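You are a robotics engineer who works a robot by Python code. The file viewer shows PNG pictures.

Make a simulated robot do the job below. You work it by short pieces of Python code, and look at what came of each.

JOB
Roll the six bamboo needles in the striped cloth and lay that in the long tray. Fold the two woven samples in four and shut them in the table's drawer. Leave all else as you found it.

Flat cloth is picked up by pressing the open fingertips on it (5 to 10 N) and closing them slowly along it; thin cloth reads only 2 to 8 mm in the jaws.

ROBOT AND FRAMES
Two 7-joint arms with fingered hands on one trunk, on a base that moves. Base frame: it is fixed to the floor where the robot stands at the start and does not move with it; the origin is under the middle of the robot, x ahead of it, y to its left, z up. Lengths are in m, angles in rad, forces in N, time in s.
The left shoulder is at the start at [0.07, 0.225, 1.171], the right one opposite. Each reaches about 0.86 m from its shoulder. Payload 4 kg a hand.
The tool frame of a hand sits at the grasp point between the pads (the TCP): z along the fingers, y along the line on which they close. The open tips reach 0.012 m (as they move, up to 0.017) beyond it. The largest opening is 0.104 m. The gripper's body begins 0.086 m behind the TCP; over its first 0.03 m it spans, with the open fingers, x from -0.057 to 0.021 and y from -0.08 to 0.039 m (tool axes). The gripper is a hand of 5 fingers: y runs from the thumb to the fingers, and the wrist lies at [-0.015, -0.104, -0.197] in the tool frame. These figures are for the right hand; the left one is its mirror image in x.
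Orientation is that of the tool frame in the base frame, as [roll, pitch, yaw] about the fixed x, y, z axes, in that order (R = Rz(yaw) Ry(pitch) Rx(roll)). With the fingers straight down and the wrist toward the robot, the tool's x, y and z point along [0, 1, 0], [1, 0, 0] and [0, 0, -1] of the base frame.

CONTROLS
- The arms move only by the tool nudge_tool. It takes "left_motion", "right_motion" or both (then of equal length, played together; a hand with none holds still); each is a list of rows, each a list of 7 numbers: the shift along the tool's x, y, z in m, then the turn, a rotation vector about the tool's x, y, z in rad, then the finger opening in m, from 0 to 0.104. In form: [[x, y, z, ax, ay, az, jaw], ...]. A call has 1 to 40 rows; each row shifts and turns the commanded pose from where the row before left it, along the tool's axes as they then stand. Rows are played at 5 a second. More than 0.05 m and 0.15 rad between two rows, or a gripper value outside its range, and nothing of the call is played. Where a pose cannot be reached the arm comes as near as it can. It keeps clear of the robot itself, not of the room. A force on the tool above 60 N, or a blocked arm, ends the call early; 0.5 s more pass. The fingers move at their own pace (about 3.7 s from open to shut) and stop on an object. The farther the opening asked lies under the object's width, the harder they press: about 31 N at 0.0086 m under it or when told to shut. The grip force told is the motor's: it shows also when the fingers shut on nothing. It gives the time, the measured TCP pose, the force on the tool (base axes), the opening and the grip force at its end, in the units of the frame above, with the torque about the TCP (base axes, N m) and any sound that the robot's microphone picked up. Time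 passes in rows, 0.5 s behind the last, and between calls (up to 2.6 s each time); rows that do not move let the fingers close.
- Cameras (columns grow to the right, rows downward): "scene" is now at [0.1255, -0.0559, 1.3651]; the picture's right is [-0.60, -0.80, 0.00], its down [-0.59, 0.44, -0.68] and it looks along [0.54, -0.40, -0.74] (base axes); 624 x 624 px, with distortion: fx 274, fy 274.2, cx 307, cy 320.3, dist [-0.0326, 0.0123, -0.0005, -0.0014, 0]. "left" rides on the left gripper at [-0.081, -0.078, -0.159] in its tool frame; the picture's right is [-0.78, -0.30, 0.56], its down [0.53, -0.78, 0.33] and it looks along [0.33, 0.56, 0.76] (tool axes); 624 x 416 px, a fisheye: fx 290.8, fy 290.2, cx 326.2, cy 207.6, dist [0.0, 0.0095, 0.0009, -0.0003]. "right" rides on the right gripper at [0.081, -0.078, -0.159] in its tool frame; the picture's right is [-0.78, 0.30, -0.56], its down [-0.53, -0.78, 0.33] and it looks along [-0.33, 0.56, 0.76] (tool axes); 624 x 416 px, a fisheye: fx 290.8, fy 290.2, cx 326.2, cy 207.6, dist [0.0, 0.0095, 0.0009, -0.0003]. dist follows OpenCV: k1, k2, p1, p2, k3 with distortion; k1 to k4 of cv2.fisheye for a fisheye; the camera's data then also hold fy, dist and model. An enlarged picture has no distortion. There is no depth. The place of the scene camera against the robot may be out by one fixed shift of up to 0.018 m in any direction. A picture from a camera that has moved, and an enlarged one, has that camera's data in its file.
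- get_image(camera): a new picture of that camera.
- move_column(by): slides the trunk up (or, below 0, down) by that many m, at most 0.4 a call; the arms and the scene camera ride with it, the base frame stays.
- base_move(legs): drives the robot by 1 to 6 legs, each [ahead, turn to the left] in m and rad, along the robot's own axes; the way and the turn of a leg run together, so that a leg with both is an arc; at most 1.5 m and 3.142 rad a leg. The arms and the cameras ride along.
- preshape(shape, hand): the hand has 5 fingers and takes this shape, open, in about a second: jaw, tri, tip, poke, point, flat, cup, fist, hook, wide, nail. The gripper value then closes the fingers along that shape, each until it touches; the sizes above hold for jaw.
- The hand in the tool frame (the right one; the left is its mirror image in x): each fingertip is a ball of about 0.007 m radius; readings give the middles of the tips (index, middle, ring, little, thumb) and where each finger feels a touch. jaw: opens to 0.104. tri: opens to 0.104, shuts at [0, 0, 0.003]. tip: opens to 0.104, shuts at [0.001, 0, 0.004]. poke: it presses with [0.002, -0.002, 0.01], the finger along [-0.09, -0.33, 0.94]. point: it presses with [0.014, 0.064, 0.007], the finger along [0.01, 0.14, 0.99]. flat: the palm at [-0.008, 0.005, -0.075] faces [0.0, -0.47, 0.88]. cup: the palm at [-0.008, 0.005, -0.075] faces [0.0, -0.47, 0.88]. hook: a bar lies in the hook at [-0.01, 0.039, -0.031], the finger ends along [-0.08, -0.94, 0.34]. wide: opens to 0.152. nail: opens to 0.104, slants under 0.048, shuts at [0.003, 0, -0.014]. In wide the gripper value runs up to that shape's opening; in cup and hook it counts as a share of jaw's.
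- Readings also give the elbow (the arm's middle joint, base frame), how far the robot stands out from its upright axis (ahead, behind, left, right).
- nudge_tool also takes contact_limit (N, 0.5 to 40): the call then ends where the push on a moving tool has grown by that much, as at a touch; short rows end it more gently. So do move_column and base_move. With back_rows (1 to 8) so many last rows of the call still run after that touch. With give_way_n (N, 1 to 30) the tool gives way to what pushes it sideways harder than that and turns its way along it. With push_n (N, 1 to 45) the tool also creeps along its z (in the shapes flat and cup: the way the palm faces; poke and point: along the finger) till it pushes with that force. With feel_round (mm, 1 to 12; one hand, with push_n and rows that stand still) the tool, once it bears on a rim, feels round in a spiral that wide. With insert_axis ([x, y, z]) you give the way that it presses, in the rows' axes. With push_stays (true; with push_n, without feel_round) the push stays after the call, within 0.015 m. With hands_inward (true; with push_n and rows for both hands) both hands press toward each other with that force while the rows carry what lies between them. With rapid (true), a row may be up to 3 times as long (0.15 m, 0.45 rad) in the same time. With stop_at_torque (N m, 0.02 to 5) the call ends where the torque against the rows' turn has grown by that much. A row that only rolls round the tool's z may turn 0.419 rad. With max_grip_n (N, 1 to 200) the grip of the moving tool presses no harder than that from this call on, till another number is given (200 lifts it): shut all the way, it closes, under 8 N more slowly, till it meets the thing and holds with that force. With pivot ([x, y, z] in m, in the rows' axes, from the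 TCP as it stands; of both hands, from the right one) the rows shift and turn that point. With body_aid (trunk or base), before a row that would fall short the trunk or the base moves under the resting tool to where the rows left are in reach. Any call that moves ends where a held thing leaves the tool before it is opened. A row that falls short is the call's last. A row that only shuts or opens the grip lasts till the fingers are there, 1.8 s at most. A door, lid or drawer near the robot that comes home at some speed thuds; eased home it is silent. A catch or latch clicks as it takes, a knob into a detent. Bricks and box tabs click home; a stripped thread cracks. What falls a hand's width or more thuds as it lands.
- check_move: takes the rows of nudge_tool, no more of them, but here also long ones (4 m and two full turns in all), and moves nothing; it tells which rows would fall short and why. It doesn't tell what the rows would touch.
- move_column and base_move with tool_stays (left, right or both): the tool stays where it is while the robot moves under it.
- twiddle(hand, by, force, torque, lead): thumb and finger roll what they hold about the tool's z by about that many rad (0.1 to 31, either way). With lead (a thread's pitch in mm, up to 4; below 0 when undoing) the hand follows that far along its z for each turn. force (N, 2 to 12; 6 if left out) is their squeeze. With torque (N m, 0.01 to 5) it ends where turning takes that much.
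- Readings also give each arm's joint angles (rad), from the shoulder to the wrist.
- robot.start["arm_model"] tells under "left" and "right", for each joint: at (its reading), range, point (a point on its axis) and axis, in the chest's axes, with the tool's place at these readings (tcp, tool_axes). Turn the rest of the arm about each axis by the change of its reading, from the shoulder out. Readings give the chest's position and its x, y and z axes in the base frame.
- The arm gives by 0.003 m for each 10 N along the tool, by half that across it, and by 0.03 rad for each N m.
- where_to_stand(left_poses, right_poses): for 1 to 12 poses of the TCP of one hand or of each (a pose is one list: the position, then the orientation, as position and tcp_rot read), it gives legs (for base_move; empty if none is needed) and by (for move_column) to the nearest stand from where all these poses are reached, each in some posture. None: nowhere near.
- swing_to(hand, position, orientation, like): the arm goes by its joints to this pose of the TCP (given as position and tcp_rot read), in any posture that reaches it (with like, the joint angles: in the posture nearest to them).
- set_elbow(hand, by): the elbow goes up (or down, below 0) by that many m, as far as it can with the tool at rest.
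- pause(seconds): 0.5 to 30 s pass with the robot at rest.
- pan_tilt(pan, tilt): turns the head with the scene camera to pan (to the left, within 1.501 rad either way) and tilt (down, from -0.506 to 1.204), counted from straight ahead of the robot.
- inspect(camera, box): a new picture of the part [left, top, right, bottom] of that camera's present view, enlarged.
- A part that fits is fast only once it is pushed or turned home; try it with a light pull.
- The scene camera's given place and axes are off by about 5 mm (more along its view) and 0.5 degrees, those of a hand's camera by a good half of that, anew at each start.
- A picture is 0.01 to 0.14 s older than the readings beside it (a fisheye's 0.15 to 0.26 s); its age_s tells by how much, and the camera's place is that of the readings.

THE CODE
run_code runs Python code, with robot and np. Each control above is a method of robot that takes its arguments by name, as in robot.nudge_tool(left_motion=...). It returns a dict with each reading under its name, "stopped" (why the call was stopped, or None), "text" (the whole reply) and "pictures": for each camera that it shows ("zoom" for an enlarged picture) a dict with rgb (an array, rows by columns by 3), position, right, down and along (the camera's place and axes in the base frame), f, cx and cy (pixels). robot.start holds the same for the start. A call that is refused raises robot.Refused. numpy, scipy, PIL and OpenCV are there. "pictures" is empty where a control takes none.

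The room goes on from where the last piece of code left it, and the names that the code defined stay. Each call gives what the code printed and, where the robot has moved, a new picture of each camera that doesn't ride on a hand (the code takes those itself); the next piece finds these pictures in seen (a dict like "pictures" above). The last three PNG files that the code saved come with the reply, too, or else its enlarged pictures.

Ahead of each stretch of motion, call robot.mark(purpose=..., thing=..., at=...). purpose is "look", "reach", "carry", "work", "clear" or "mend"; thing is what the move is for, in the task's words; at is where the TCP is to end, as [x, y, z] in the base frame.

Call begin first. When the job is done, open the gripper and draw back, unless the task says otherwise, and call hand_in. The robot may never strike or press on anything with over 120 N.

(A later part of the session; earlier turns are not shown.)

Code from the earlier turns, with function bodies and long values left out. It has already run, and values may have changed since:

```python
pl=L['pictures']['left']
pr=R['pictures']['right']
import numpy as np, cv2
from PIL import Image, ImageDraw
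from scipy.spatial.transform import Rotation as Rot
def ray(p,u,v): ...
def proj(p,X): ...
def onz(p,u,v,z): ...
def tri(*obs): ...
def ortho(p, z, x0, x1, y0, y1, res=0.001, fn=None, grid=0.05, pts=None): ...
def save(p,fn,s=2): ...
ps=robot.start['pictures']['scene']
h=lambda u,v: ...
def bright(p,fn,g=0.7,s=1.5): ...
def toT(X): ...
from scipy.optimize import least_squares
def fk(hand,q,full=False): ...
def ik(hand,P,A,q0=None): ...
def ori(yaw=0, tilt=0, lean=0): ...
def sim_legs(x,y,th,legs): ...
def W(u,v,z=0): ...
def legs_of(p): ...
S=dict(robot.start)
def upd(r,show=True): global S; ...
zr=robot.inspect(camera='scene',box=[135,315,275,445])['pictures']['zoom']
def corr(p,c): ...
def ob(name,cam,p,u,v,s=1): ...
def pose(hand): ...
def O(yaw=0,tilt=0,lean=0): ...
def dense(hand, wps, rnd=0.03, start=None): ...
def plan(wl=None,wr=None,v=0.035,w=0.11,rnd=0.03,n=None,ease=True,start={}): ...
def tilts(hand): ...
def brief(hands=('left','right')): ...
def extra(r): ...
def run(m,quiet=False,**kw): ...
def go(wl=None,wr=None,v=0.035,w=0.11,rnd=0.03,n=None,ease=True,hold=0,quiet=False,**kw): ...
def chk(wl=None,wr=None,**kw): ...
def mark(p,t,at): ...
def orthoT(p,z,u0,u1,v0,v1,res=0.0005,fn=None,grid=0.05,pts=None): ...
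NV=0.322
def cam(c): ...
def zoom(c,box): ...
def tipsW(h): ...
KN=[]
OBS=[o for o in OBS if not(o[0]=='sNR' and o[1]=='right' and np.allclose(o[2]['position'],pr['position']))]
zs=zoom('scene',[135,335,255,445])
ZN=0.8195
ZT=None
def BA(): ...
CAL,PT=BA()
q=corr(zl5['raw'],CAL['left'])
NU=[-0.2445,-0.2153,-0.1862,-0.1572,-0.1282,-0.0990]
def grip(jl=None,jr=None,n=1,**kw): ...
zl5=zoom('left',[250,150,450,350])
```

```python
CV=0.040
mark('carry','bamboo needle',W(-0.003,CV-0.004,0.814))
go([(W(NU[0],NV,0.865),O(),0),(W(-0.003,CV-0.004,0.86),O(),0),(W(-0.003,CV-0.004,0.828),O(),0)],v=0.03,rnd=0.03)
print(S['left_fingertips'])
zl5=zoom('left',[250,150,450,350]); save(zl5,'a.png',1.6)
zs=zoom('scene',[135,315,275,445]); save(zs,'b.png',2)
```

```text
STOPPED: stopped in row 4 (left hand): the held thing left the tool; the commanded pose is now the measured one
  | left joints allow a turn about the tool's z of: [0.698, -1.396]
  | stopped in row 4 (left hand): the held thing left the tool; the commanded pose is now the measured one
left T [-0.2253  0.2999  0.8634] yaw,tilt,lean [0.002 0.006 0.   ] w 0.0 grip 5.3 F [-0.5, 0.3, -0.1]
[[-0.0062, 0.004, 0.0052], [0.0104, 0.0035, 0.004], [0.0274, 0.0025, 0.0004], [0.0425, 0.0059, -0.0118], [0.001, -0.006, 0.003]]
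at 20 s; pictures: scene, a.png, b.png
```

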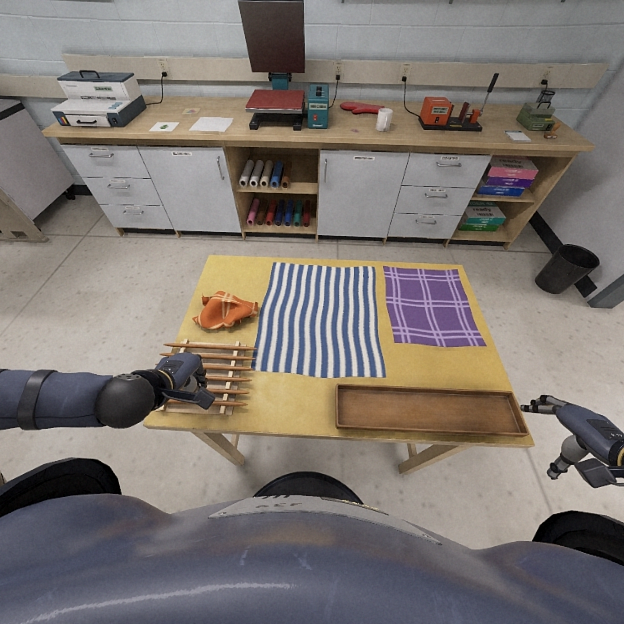

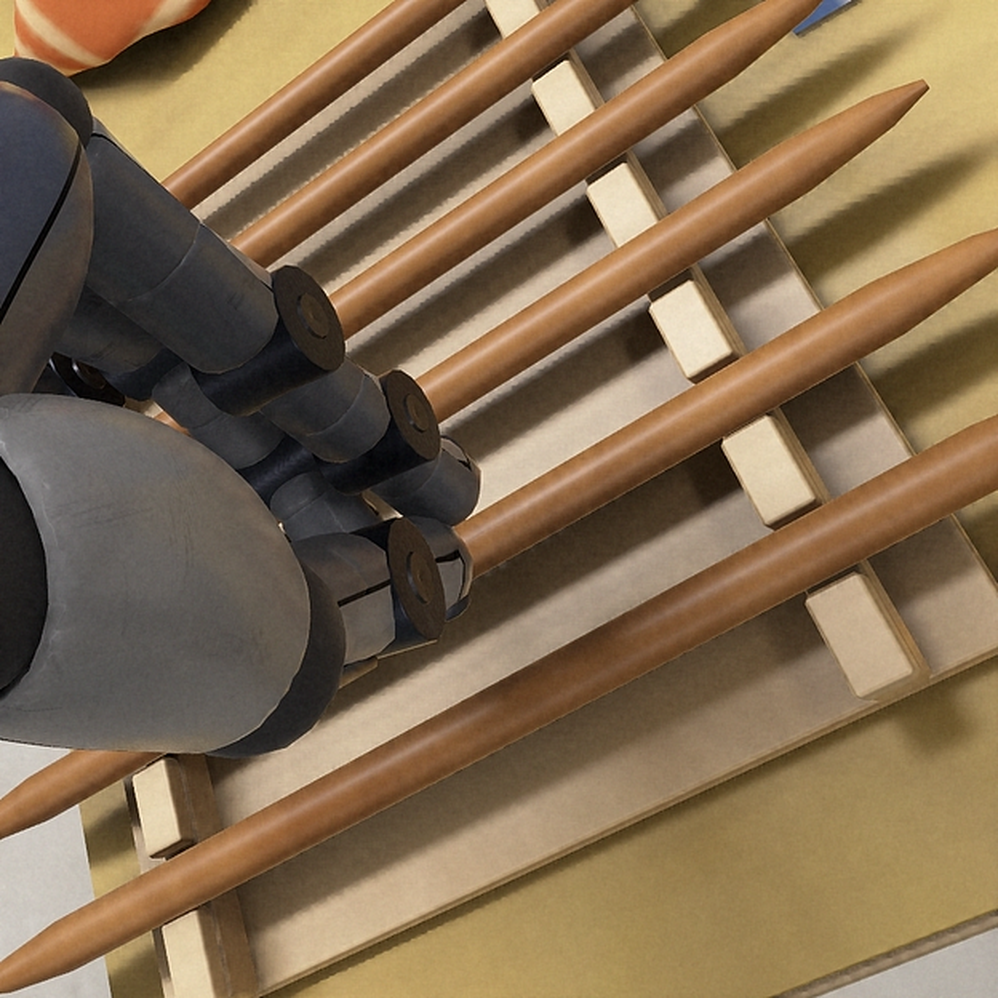

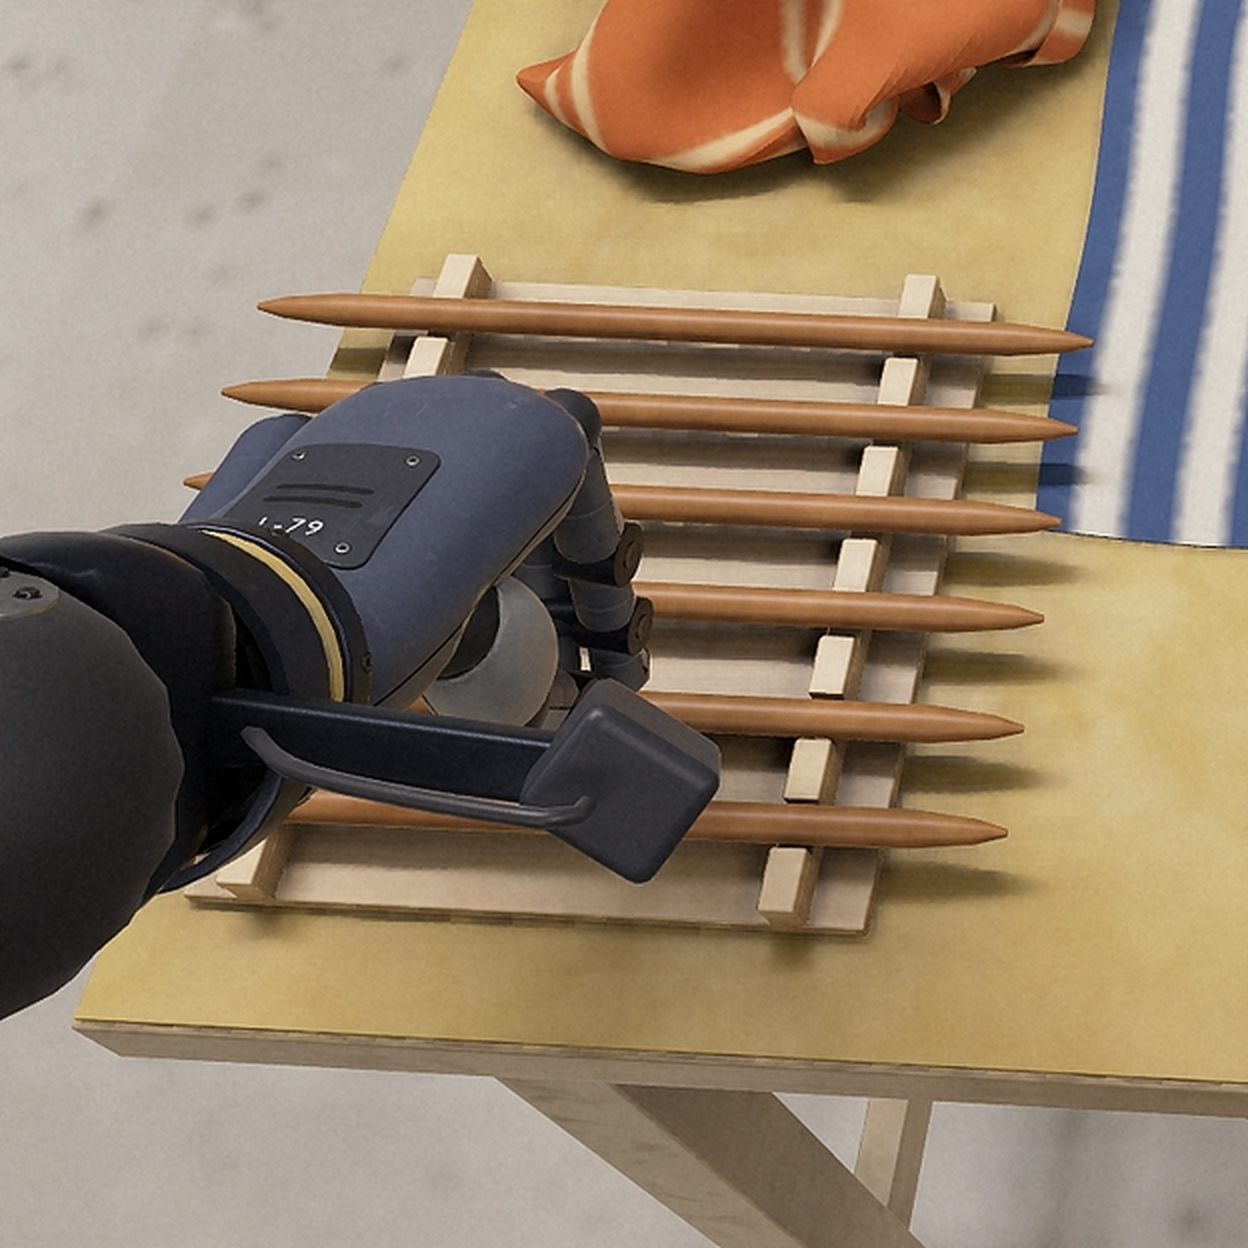

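```python
P,R=pose('left'); raw=zl5['raw']
loc={'position':R.T@(raw['position']-P),**{k:R.T@raw[k] for k in ('right','down','along')}}
def camat(P,R):
    q={k:v for k,v in raw.items() if k!='rgb'}; q['position']=P+R@loc['position']
    for k in ('right','down','along'): q[k]=R@loc[k]
    return q
qg=corr(camat(W(-0.2446,0.322,0.8246),O(0,0.002,0)),CAL['left'])
qs=corr(camat(W(-0.242,0.3221,0.8295),O(0.002,0.002,0.007)),CAL['left'])
for z in (0.813,0.8165,0.82,0.823):
    print(z,'grip',[toT(onz(qg,u/1.6,v/1.6,z))[:2] for u,v in [(600,433),(900,255),(550,254)]],'1st',[toT(onz(qs,u/1.6,v/1.6,z))[:2] for u,v in [(600,480),(550,304)]],'now',[toT(onz(zl5,u/1.6,v/1.6,z))[:2] for u,v in [(300,808),(700,597),(700,415)]])
# diameter
a1=onz(zl5,700/1.6,563/1.6,0.818); a2=onz(zl5,700/1.6,631/1.6,0.818); print(toT(a1),toT(a2))
print([toT(onz(zs,u/2,v/2,0.8195)) for u,v in [(258,305),(1093,342),(1008,832),(1025,729)]],[toT(onz(corr(zr,CAL['scene']),u/2,v/2,0.8195)) for u,v in [(253,316),(1091,354),(1003,843),(1022,734)]])
zt=zoom('left',[290,215,370,305]); 
I=Image.fromarray(zt['rgb']).resize((1248,1248),Image.LANCZOS); d=ImageDraw.Draw(I)
for X in tipsW('left'):
    c=proj(zt,X)*2+.5; rr=2*zt['f']*0.007/((X-zt['position'])@zt['along']); d.ellipse([c[0]-rr,c[1]-rr,c[0]+rr,c[1]+rr],outline='red')
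I.save('b.png')
zq=zoom('right',[0,0,624,416])
```

```text
0.813 grip [array([-0.2408,  0.2921]), array([-0.2405,  0.2425]), array([-0.2092,  0.287 ])] 1st [array([-0.2427,  0.2968]), array([-0.2117,  0.2922])] now [array([-0.2398,  0.3669]), array([-0.239 ,  0.2776]), array([-0.2109,  0.2633])]
0.8165 grip [array([-0.2423,  0.2911]), array([-0.2421,  0.2425]), array([-0.2114,  0.2861])] 1st [array([-0.2441,  0.2957]), array([-0.2138,  0.2912])] now [array([-0.2408,  0.3645]), array([-0.24  ,  0.2766]), array([-0.2123,  0.2626])]
0.82 grip [array([-0.2439,  0.2901]), array([-0.2436,  0.2425]), array([-0.2136,  0.2852])] 1st [array([-0.2455,  0.2946]), array([-0.2158,  0.2902])] now [array([-0.2417,  0.362 ]), array([-0.241 ,  0.2757]), array([-0.2138,  0.2619])]
0.823 grip [array([-0.2452,  0.2892]), array([-0.245 ,  0.2425]), array([-0.2155,  0.2844])] 1st [array([-0.2468,  0.2937]), array([-0.2176,  0.2893])] now [array([-0.2426,  0.36  ]), array([-0.2418,  0.2748]), array([-0.215 ,  0.2612])]
[-0.2355  0.2737  0.818 ] [-0.2452  0.2786  0.818 ]
[array([-0.0951,  0.4504,  0.8195]), array([-0.0946,  0.2003,  0.8195]), array([-0.2412,  0.1995,  0.8195]), array([-0.2135,  0.1999,  0.8195])] [array([-0.0988,  0.4503,  0.8195]), array([-0.0986,  0.2   ,  0.8195]), array([-0.2441,  0.2001,  0.8195]), array([-0.2148,  0.2002,  0.8195])]
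at 20 s; pictures: b.png
```

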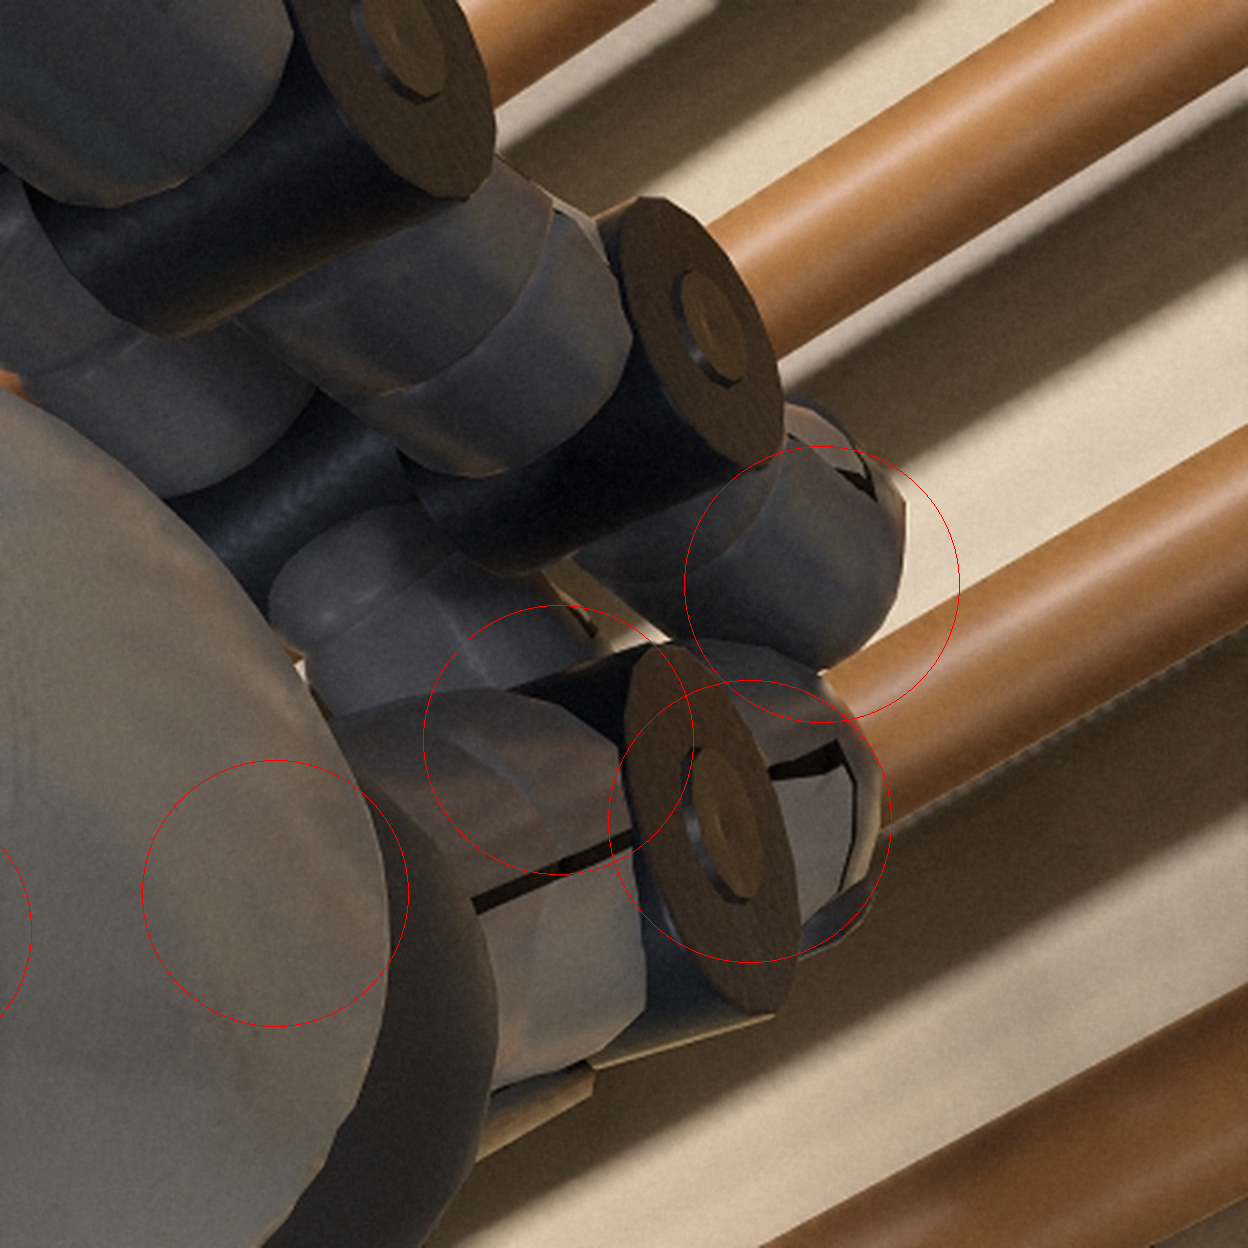

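```python
TL=-0.35
def tcp_for(u,v,z,R,d=0.0035): return W(u,v,z)-d*R[:,2]
Rp=O(0,TL); g=tcp_for(-0.2442,NV,0.816,Rp)
mark('mend','bamboo needle',g)
go([(g-0.03*Rp[:,2],Rp,0.017),(g-0.014*Rp[:,2],Rp,0.017)],v=0.02,rnd=0.01,hold=1)
go([(g,Rp,0.017)],v=0.005,ease=False,contact_limit=6)
zl5=zoom('left',[250,150,450,350]); save(zl5,'a.png',1.6)
```

```text
| left joints allow a turn about the tool's z of: [1.222, -1.222]
left T [-0.2517  0.3221  0.8323] yaw,tilt,lean [ 0.001 -0.355 -0.002] w 0.0157 grip 0.0 F [-0.5, 0.1, 0.9]
STOPPED: stopped in row 3 (left hand): the force on the tool changed by as much as was asked; the commanded pose now lies on the row's line, as far along as the tool got
  | left_touch: [-, -, -, -, [-0.0033, -0.0183, 0.0121]]
  | left joints allow a turn about the tool's z of: [1.222, -1.396]
  | stopped in row 3 (left hand): the force on the tool changed by as much as was asked; the commanded pose now lies on the row's line, as far along as the tool got
left T [-0.2464  0.3219  0.8231] yaw,tilt,lean [ 0.001 -0.353 -0.002] w 0.0154 grip 0.0 F [0.5, 0.9, 1.3]
at 23 s; pictures: scene, a.png
```

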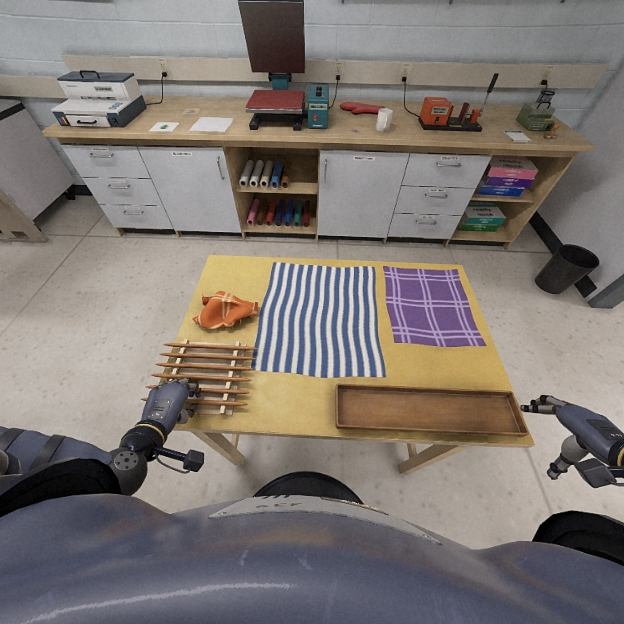

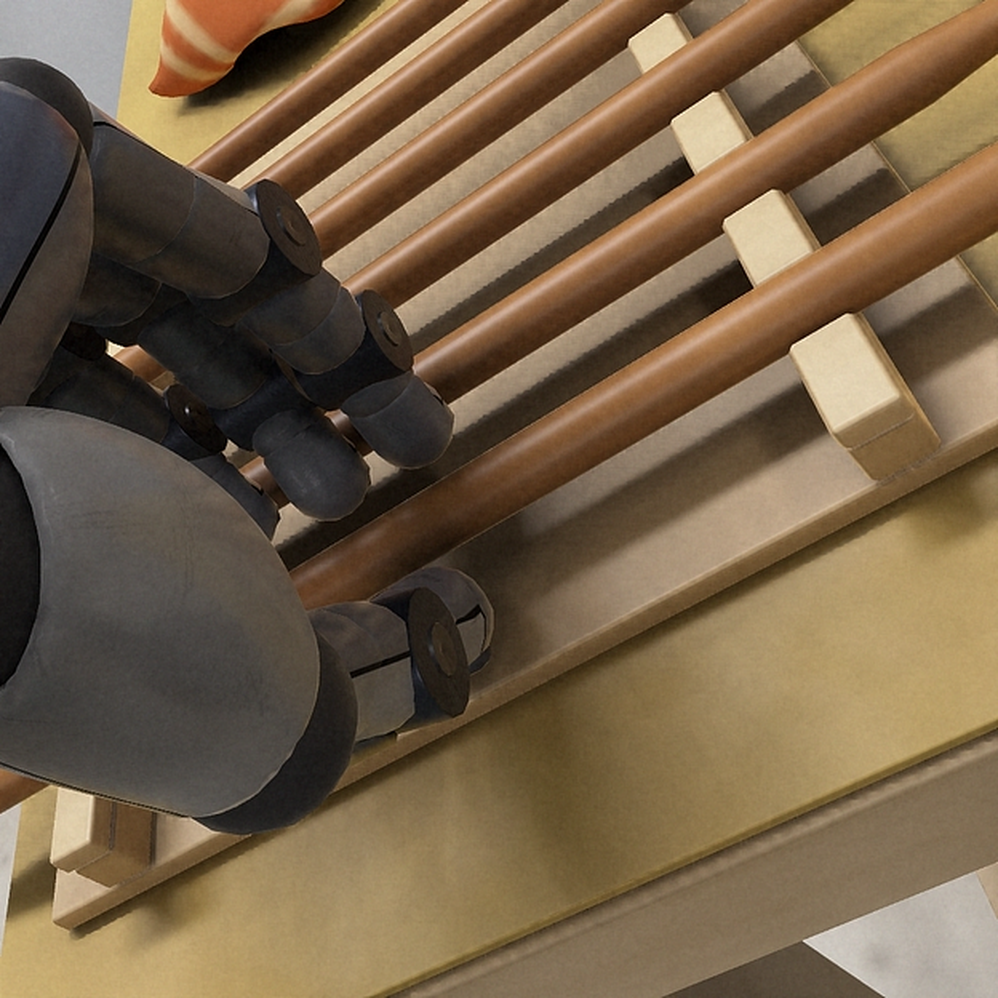

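```python
for z in (0.8165,0.818,0.82,0.823):
    print(z,[toT(onz(zl5,u/1.6,v/1.6,z))[:2] for u,v in [(600,424),(900,243),(550,304)]])
print([toT(x) for x in tipsW('left')])
print(S['left_joint angles'])
```

```text
0.8165 [array([-0.2392,  0.2901]), array([-0.2384,  0.2412]), array([-0.2094,  0.2922])]
0.818 [array([-0.2407,  0.2896]), array([-0.2399,  0.2412]), array([-0.2112,  0.2916])]
0.82 [array([-0.2426,  0.2888]), array([-0.2419,  0.2412]), array([-0.2136,  0.2908])]
0.823 [array([-0.2456,  0.2877]), array([-0.2449,  0.2412]), array([-0.2173,  0.2897])]
[array([-0.2301,  0.3164,  0.8247]), array([-0.2306,  0.3325,  0.8251]), array([-0.2313,  0.3499,  0.8288]), array([-0.2337,  0.3653,  0.8407]), array([-0.2605,  0.3215,  0.8139])]
[0.721, 1.293, -2.082, 2.309, -0.799, -1.276, 2.105]
at 23 s; pictures: none, as the robot has not moved
```

```python
run({'left_motion':[[0,0.0005,0,0,0,0,0.012],[0,0.0005,0.0012,0,0,0,0.008],[0,0,0.0013,0,0,0,0.004],[0,0,0,0,0,0,0.0]]},max_grip_n=10)
print(S['left_fingertips'])
zl5=zoom('left',[250,150,450,350]); save(zl5,'a.png',1.6)
```

```text
| left_touch: [[-0.0061, 0.0062, 0.0042], [0.0109, 0.0054, 0.0046], [0.0271, 0.0055, 0.0016], -, [-0.0011, -0.0028, 0.0041]]
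  | left joints allow a turn about the tool's z of: [1.222, -1.396]
left T [-0.2449  0.3223  0.8216] yaw,tilt,lean [ 0.002 -0.355 -0.   ] w 0.0119 grip 9.6 F [-1.5, 1.3, 3.0]
[[-0.0064, 0.0115, 0.0032], [0.0113, 0.0116, 0.0021], [0.027, 0.0096, 0.0003], [0.0427, 0.0096, -0.0117], [-0.001, -0.0078, 0.0014]]
at 24 s; pictures: scene, a.png
```

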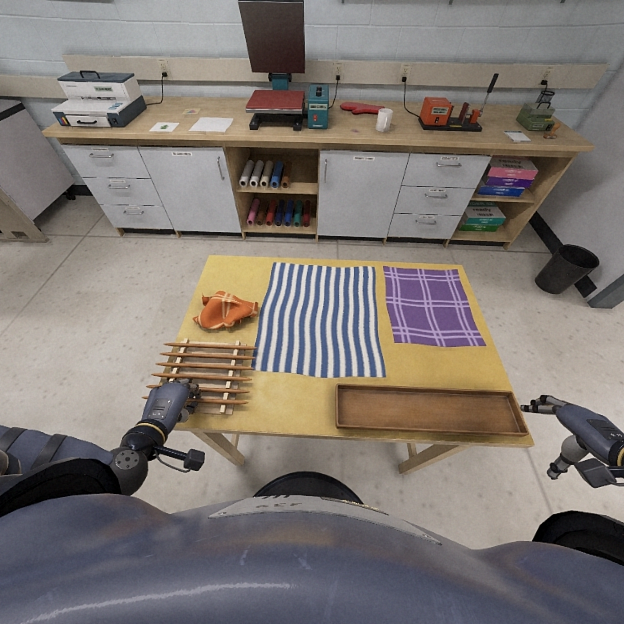

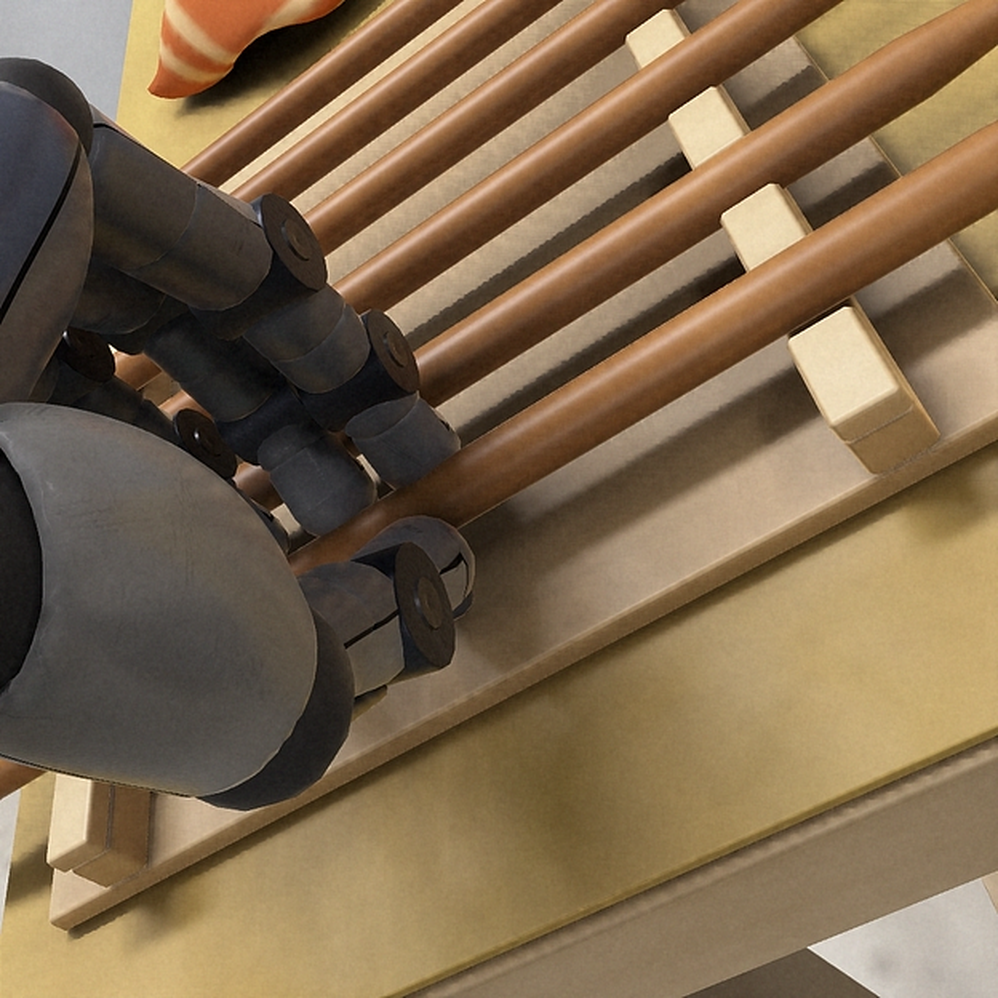

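```python
pv=CV-0.004
mark('carry','bamboo needle',W(-0.005,pv,0.817))
r=go([(W(-0.245,NV,0.865),Rp,0),(W(-0.005,pv,0.86),Rp,0),(W(-0.005,pv,0.826),Rp,0)],v=0.03,rnd=0.03)
if not r['stopped']:
    go([(W(-0.005,pv,0.812),Rp,0)],v=0.003,ease=False,contact_limit=5)
print(S['left_fingertips'],S['left_joint angles'])
zl5=zoom('left',[200,100,500,400]); save(zl5,'a.png',1.6)
```

```text
STOPPED: stopped in row 4 (left hand): the held thing left the tool; the commanded pose is now the measured one
  | left joints allow a turn about the tool's z of: [1.047, -1.047]
  | stopped in row 4 (left hand): the held thing left the tool; the commanded pose is now the measured one
left T [-0.2268  0.3018  0.8631] yaw,tilt,lean [ 0.002 -0.346  0.   ] w 0.0 grip 4.4 F [-0.6, 0.7, 0.5]
[[-0.0052, 0.0058, 0.0038], [0.0103, 0.005, 0.0046], [0.0277, 0.0046, -0.0003], [0.0433, 0.0061, -0.0118], [0.0, -0.0057, 0.003]] [0.785, 1.311, -2.009, 2.433, -0.651, -1.29, 1.963]
at 26 s; pictures: scene, a.png
```

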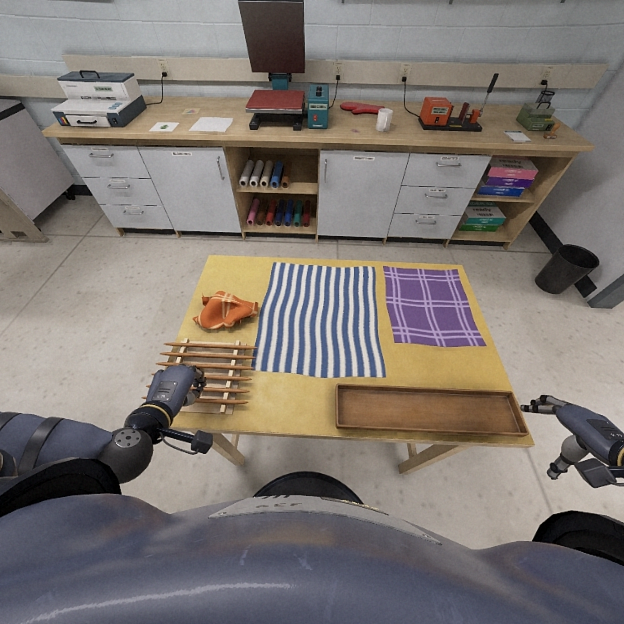

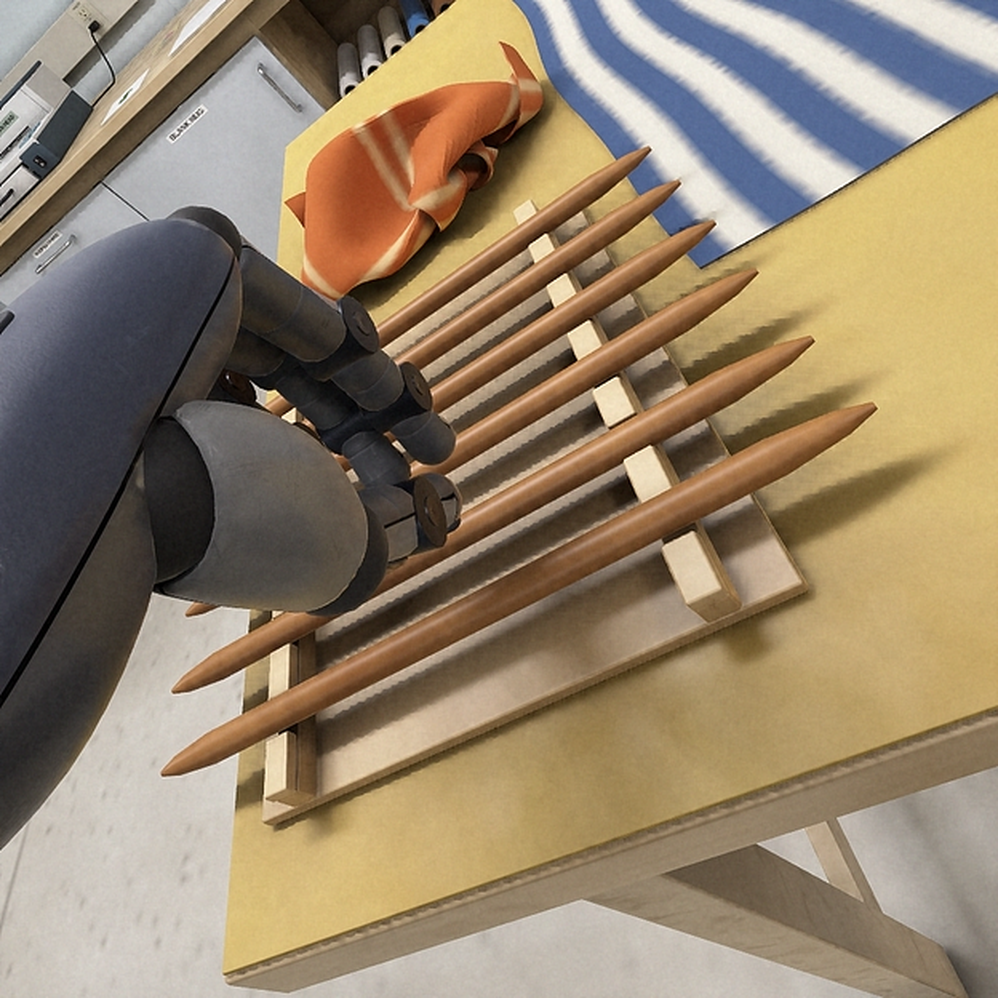

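```python
NU=[-0.0971-0.0291*i for i in range(6)]
NV=0.321
g=W(NU[0]+0.001,NV,0.8175)
mark('mend','bamboo needle',g)
go([(W(NU[0]+0.001,NV,0.862),O(),0.016),(W(NU[0]+0.001,NV,0.832),O(),0.016)],v=0.03,rnd=0.025)
go([(g,O(),0.016)],v=0.005,ease=False,contact_limit=6)
print(S['left_fingertips'])
zl5=zoom('left',[250,150,450,350]); save(zl5,'a.png',1.6)
```

```text
| left joints allow a turn about the tool's z of: [0.698, -2.094]
left T [-0.0953  0.3204  0.8319] yaw,tilt,lean [-0.002  0.002  0.   ] w 0.0143 grip 0.1 F [-0.7, -0.1, 0.1]
  | left_touch: [-, -, -, -, [-0.0012, -0.0219, 0.0099]]
  | left joints allow a turn about the tool's z of: [0.698, -2.094]
left T [-0.0962  0.3214  0.8175] yaw,tilt,lean [-0.002 -0.    -0.002] w 0.0143 grip 0.1 F [-0.4, -0.2, 0.5]
[[-0.0063, 0.015, 0.0041], [0.0112, 0.0151, 0.0037], [0.0283, 0.015, 0.0002], [0.0429, 0.0172, -0.0122], [0.0003, -0.0157, 0.0032]]
at 29 s; pictures: scene, a.png
```

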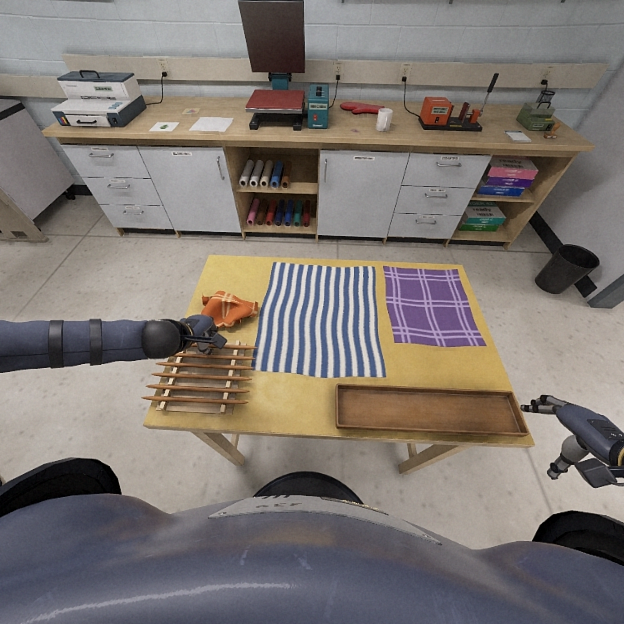

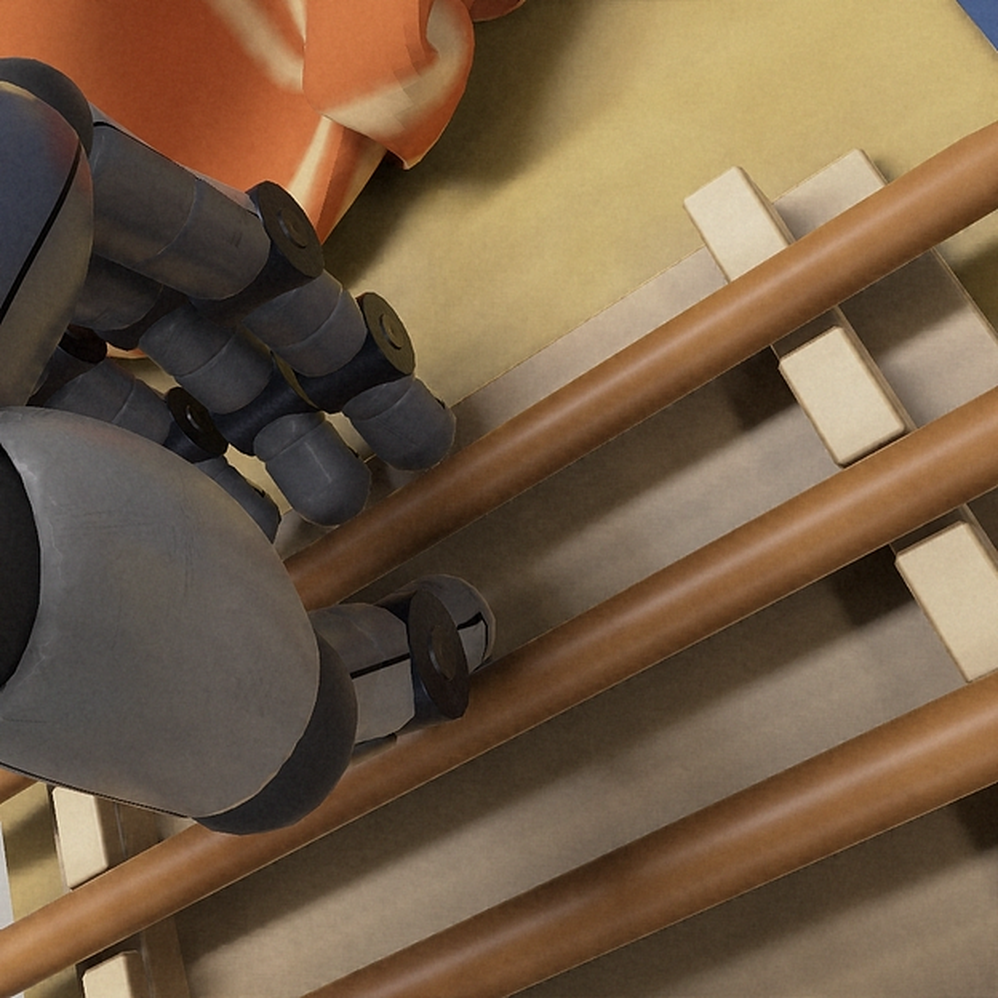

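```python
run({'left_motion':[[0,0.001,0,0,0,0,0.010],[0,0.001,0,0,0,0,0.005],[0,0,0,0,0,0,0.0]]},max_grip_n=10)
print(S['left_fingertips'])
zl5=zoom('left',[250,150,450,350]); save(zl5,'a.png',1.6)
```

```text
| left_touch: [[-0.0057, 0.0051, 0.0011], [0.0109, 0.0045, 0.0008], [0.0263, 0.0037, -0.0015], -, [-0.0001, -0.0026, -0.0003]]
  | left joints allow a turn about the tool's z of: [0.698, -2.094]
left T [-0.0947  0.3214  0.8172] yaw,tilt,lean [-0.002 -0.     0.   ] w 0.0109 grip 9.7 F [-1.0, 0.8, 1.2]
[[-0.0054, 0.0102, 0.0034], [0.0118, 0.0099, 0.0022], [0.027, 0.0091, -0.0003], [0.0423, 0.0097, -0.0118], [-0.0009, -0.008, 0.0022]]
at 30 s; pictures: scene, a.png
```

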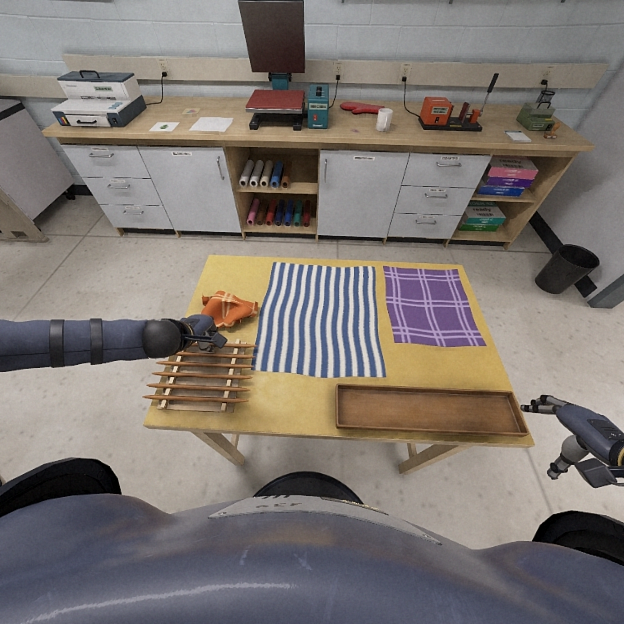

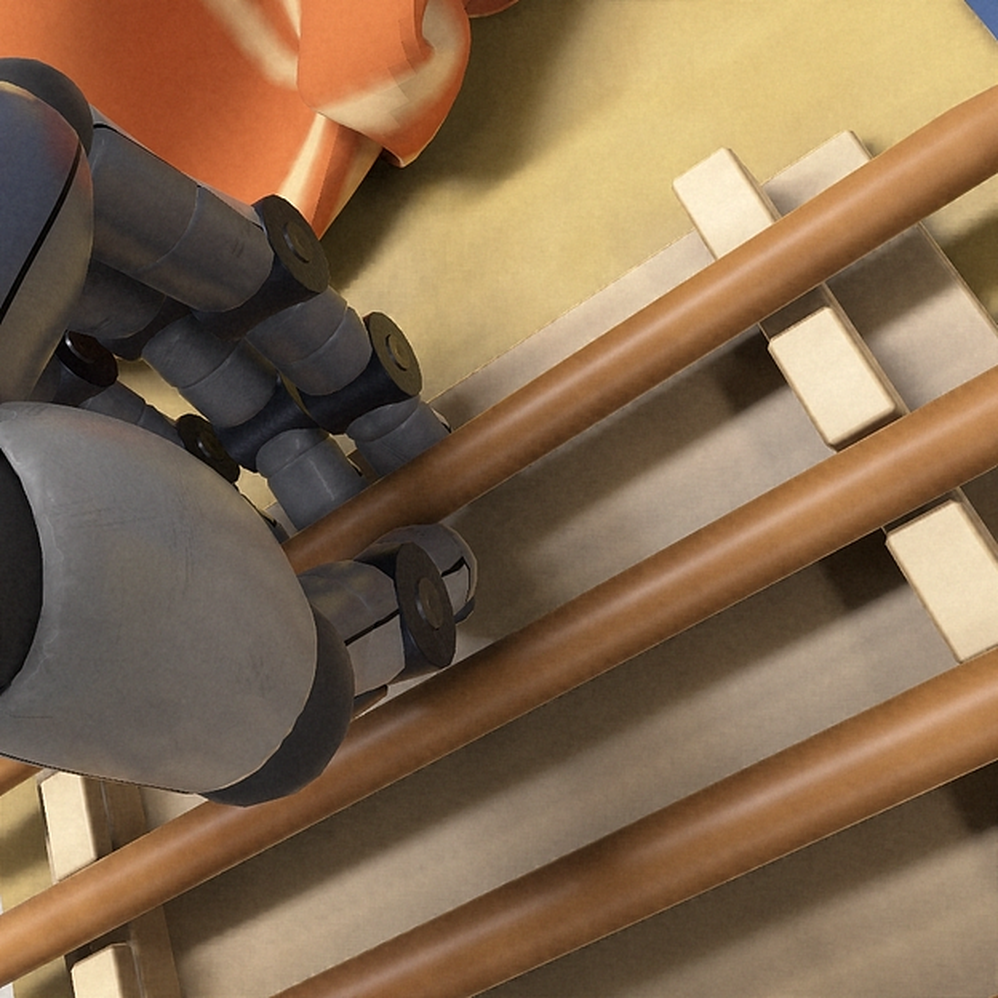

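```python
pv=CV-0.005; pu=-0.075
def cat(*ms):
    out={}
    for m in ms:
        for k in m: out[k]=out.get(k,[])+m[k]
    return out
def lift_carry(pu,pv,z=0.826,Rr=None):
    P,R=pose('left'); t=toT(P); Rr=O() if Rr is None else Rr
    a=W(t[0],t[1],t[2]+0.016)
    m1=plan([(a,R,0)],n=2,ease=False)
    m2=plan([(W(t[0],t[1],0.862),O(),0),(W(pu,pv,0.858),Rr,0),(W(pu,pv,z),Rr,0)],v=0.03,rnd=0.03,start={'left':(a,R)})
    return run(cat(m1,m2))
mark('carry','bamboo needle',W(pu,pv,0.815))
r=lift_carry(pu,pv)
if not r['stopped']:
    go([(W(pu,pv,0.809),O(),0)],v=0.003,ease=False,contact_limit=5)
print(S['left_fingertips'],S['left_joint angles'])
zl5=zoom('left',[200,100,500,400]); save(zl5,'a.png',1.6)
```

```text
| left_touch: [[-0.0062, 0.0064, 0.0014], [0.0109, 0.0044, 0.0011], [0.0268, 0.0041, -0.0004], -, [-0.0004, -0.0026, 0.0016]]
  | left joints allow a turn about the tool's z of: [1.222, -1.92]
left T [-0.0737  0.0344  0.8263] yaw,tilt,lean [-0.     0.002  0.   ] w 0.0073 grip 10.4 F [0.0, 0.1, 1.2]
STOPPED: stopped in row 6 (left hand): the force on the tool changed by as much as was asked; the commanded pose now lies on the row's line, as far along as the tool got
  | left_touch: [[-0.006, 0.0062, 0.0028], [0.0101, 0.0045, 0.0008], [0.0264, 0.0032, -0.0013], -, [-0.0005, -0.0025, 0.001]]
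  | left joints allow a turn about the tool's z of: [1.222, -1.92]
  | stopped in row 6 (left hand): the force on the tool changed by as much as was asked; the commanded pose now lies on the row's line, as far along as the tool got
left T [-0.0745  0.0354  0.8122] yaw,tilt,lean [-0. -0.  0.] w 0.0066 grip 9.7 F [-1.2, 0.3, 1.0]
[[-0.0054, 0.01, 0.0044], [0.0097, 0.0095, 0.0034], [0.0275, 0.0079, -0.0007], [0.0418, 0.008, -0.0118], [-0.0006, -0.0069, 0.0026]] [1.089, 0.325, -1.772, 1.71, 0.387, -1.346, 1.709]
at 36 s; pictures: scene, a.png
```

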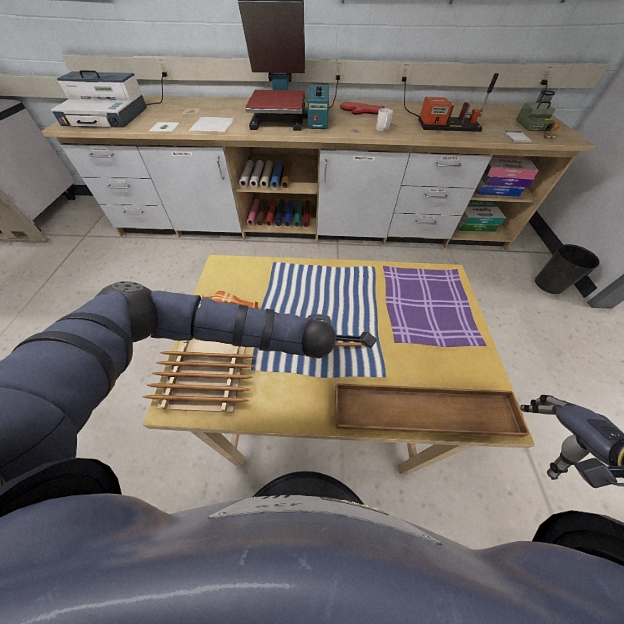

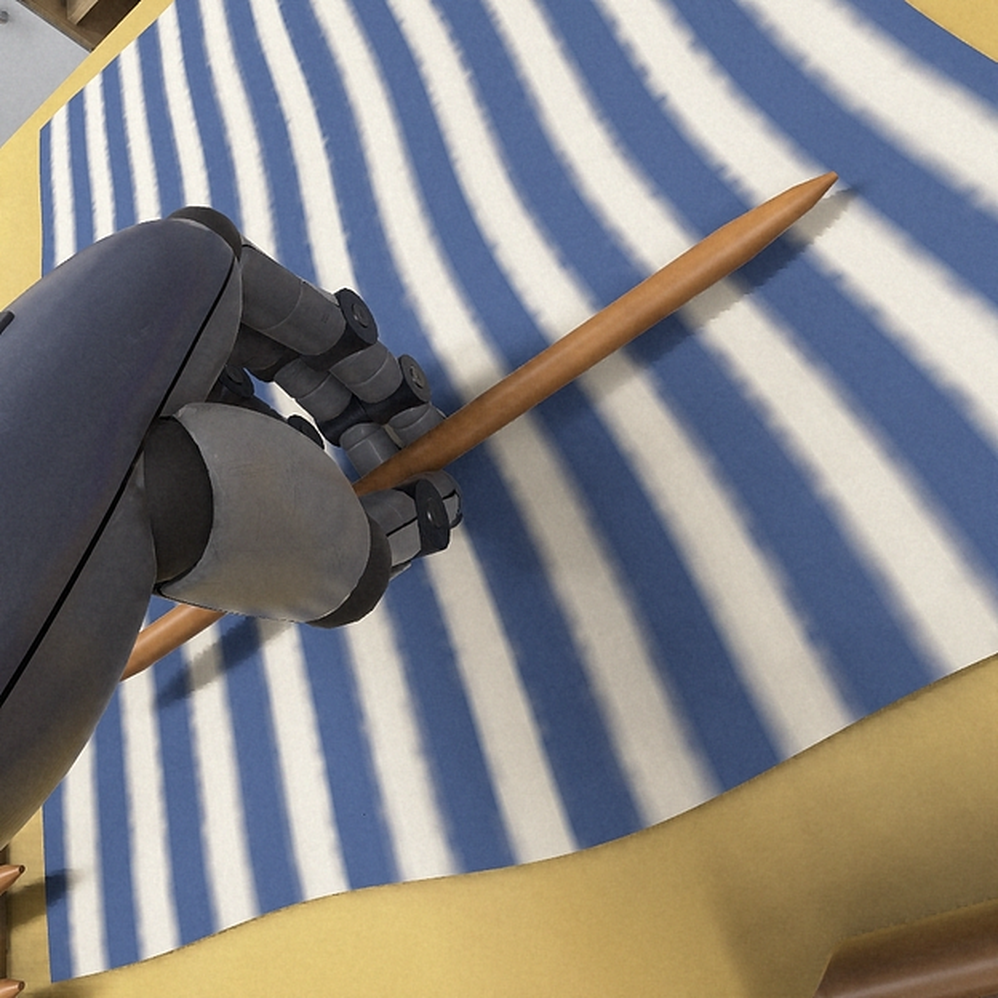

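```python
a1=toT(onz(zl5,836/1.6,176/1.6,0.8115)); a2=toT(onz(zl5,130/1.6,662/1.6,0.8115)); a3=toT(onz(zl5,460/1.6,431/1.6,0.8115)); print(a1,a3,a2,np.arctan2(a1[0]-a2[0],a2[1]-a1[1]))
zs=zoom('scene',[135,315,275,445]); 
orthoT(zs,0.8185,-0.3,-0.03,0.15,0.48,res=0.0003,fn='b.png',grid=0.02)
```

```text
[-0.0614 -0.0833  0.8115] [-0.0668  0.0207  0.8115] [-0.0759  0.1543  0.8115] 0.06120601282935689
at 36 s; pictures: b.png
```

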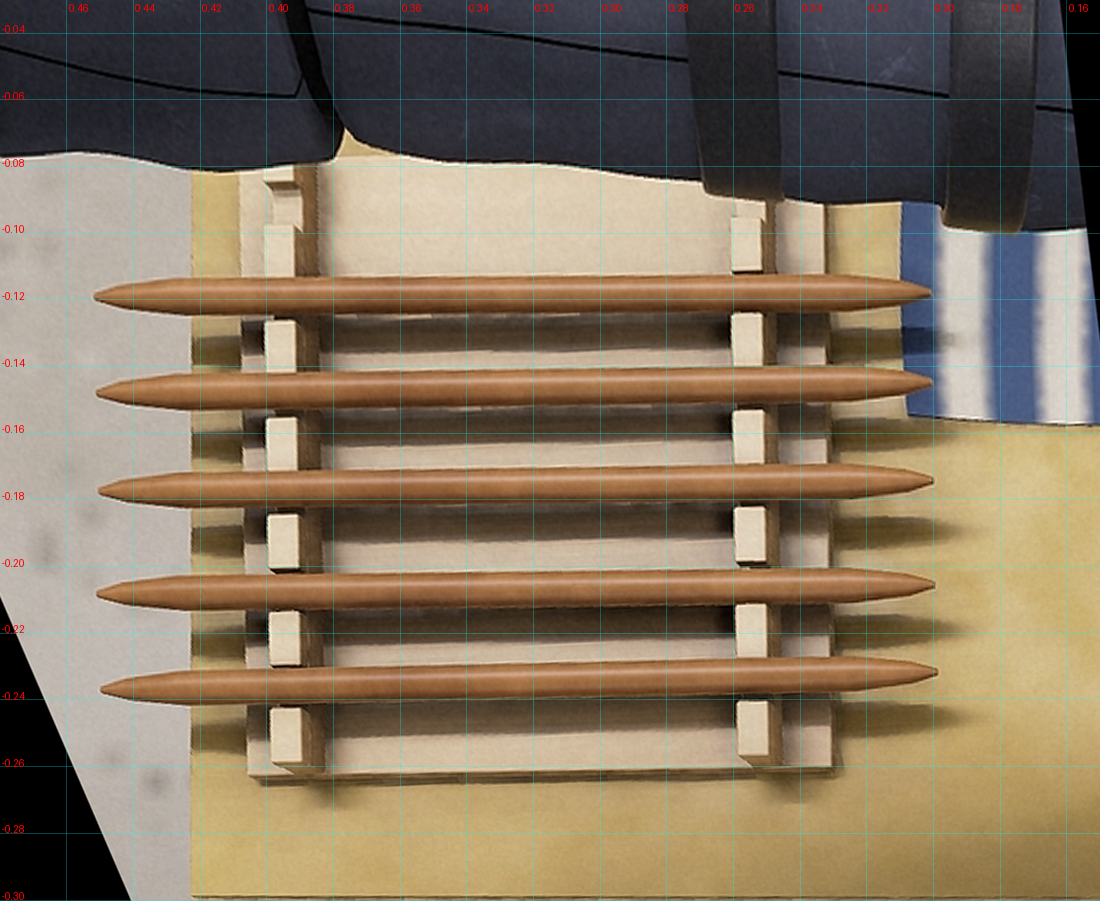

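```python
NU=[None,-0.1212,-0.1495,-0.1785,-0.2085,-0.237]
mark('clear','bamboo needle',W(pu,pv,0.85))
go([(W(pu,pv,0.8132),O(-0.045),0.004),(W(pu,pv,0.8132),O(-0.045),0.016)],n=2,ease=False,hold=1,rnd=0)
mark('reach','bamboo needle',W(NU[1],NV,0.8175))
go([(W(pu,pv,0.86),O(-0.045),0.016),(W(NU[1]+0.001,NV,0.86),O(0.01),0.016),(W(NU[1]+0.001,NV,0.832),O(0.01),0.016)],v=0.035,rnd=0.025)
def top(fn='b.png',z=0.801,box=[235,250,405,400],lim=(-0.2,0.29,-0.17,0.25),res=0.0005):
    p=zoom('scene',box); orthoT(p,z,*lim,res=res,fn=fn); return p
zs=top(z=0.806)
```

```text
| left_mean force: [-0.57, -0.01, 0.83]
  | right_mean force: [-0.77, -1.78, -1.28]
  | left joints allow a turn about the tool's z of: [1.222, -1.92]
left T [-0.0755  0.0347  0.8127] yaw,tilt,lean [-0.04 -0.    0.  ] w 0.015 grip 0.0 F [-0.5, 0.0, 1.0]
  | left joints allow a turn about the tool's z of: [0.698, -1.92]
left T [-0.1199  0.3209  0.8313] yaw,tilt,lean [ 0.009 -0.006 -0.004] w 0.015 grip 0.0 F [-0.1, -0.8, 0.3]
at 40 s; pictures: scene, b.png
```

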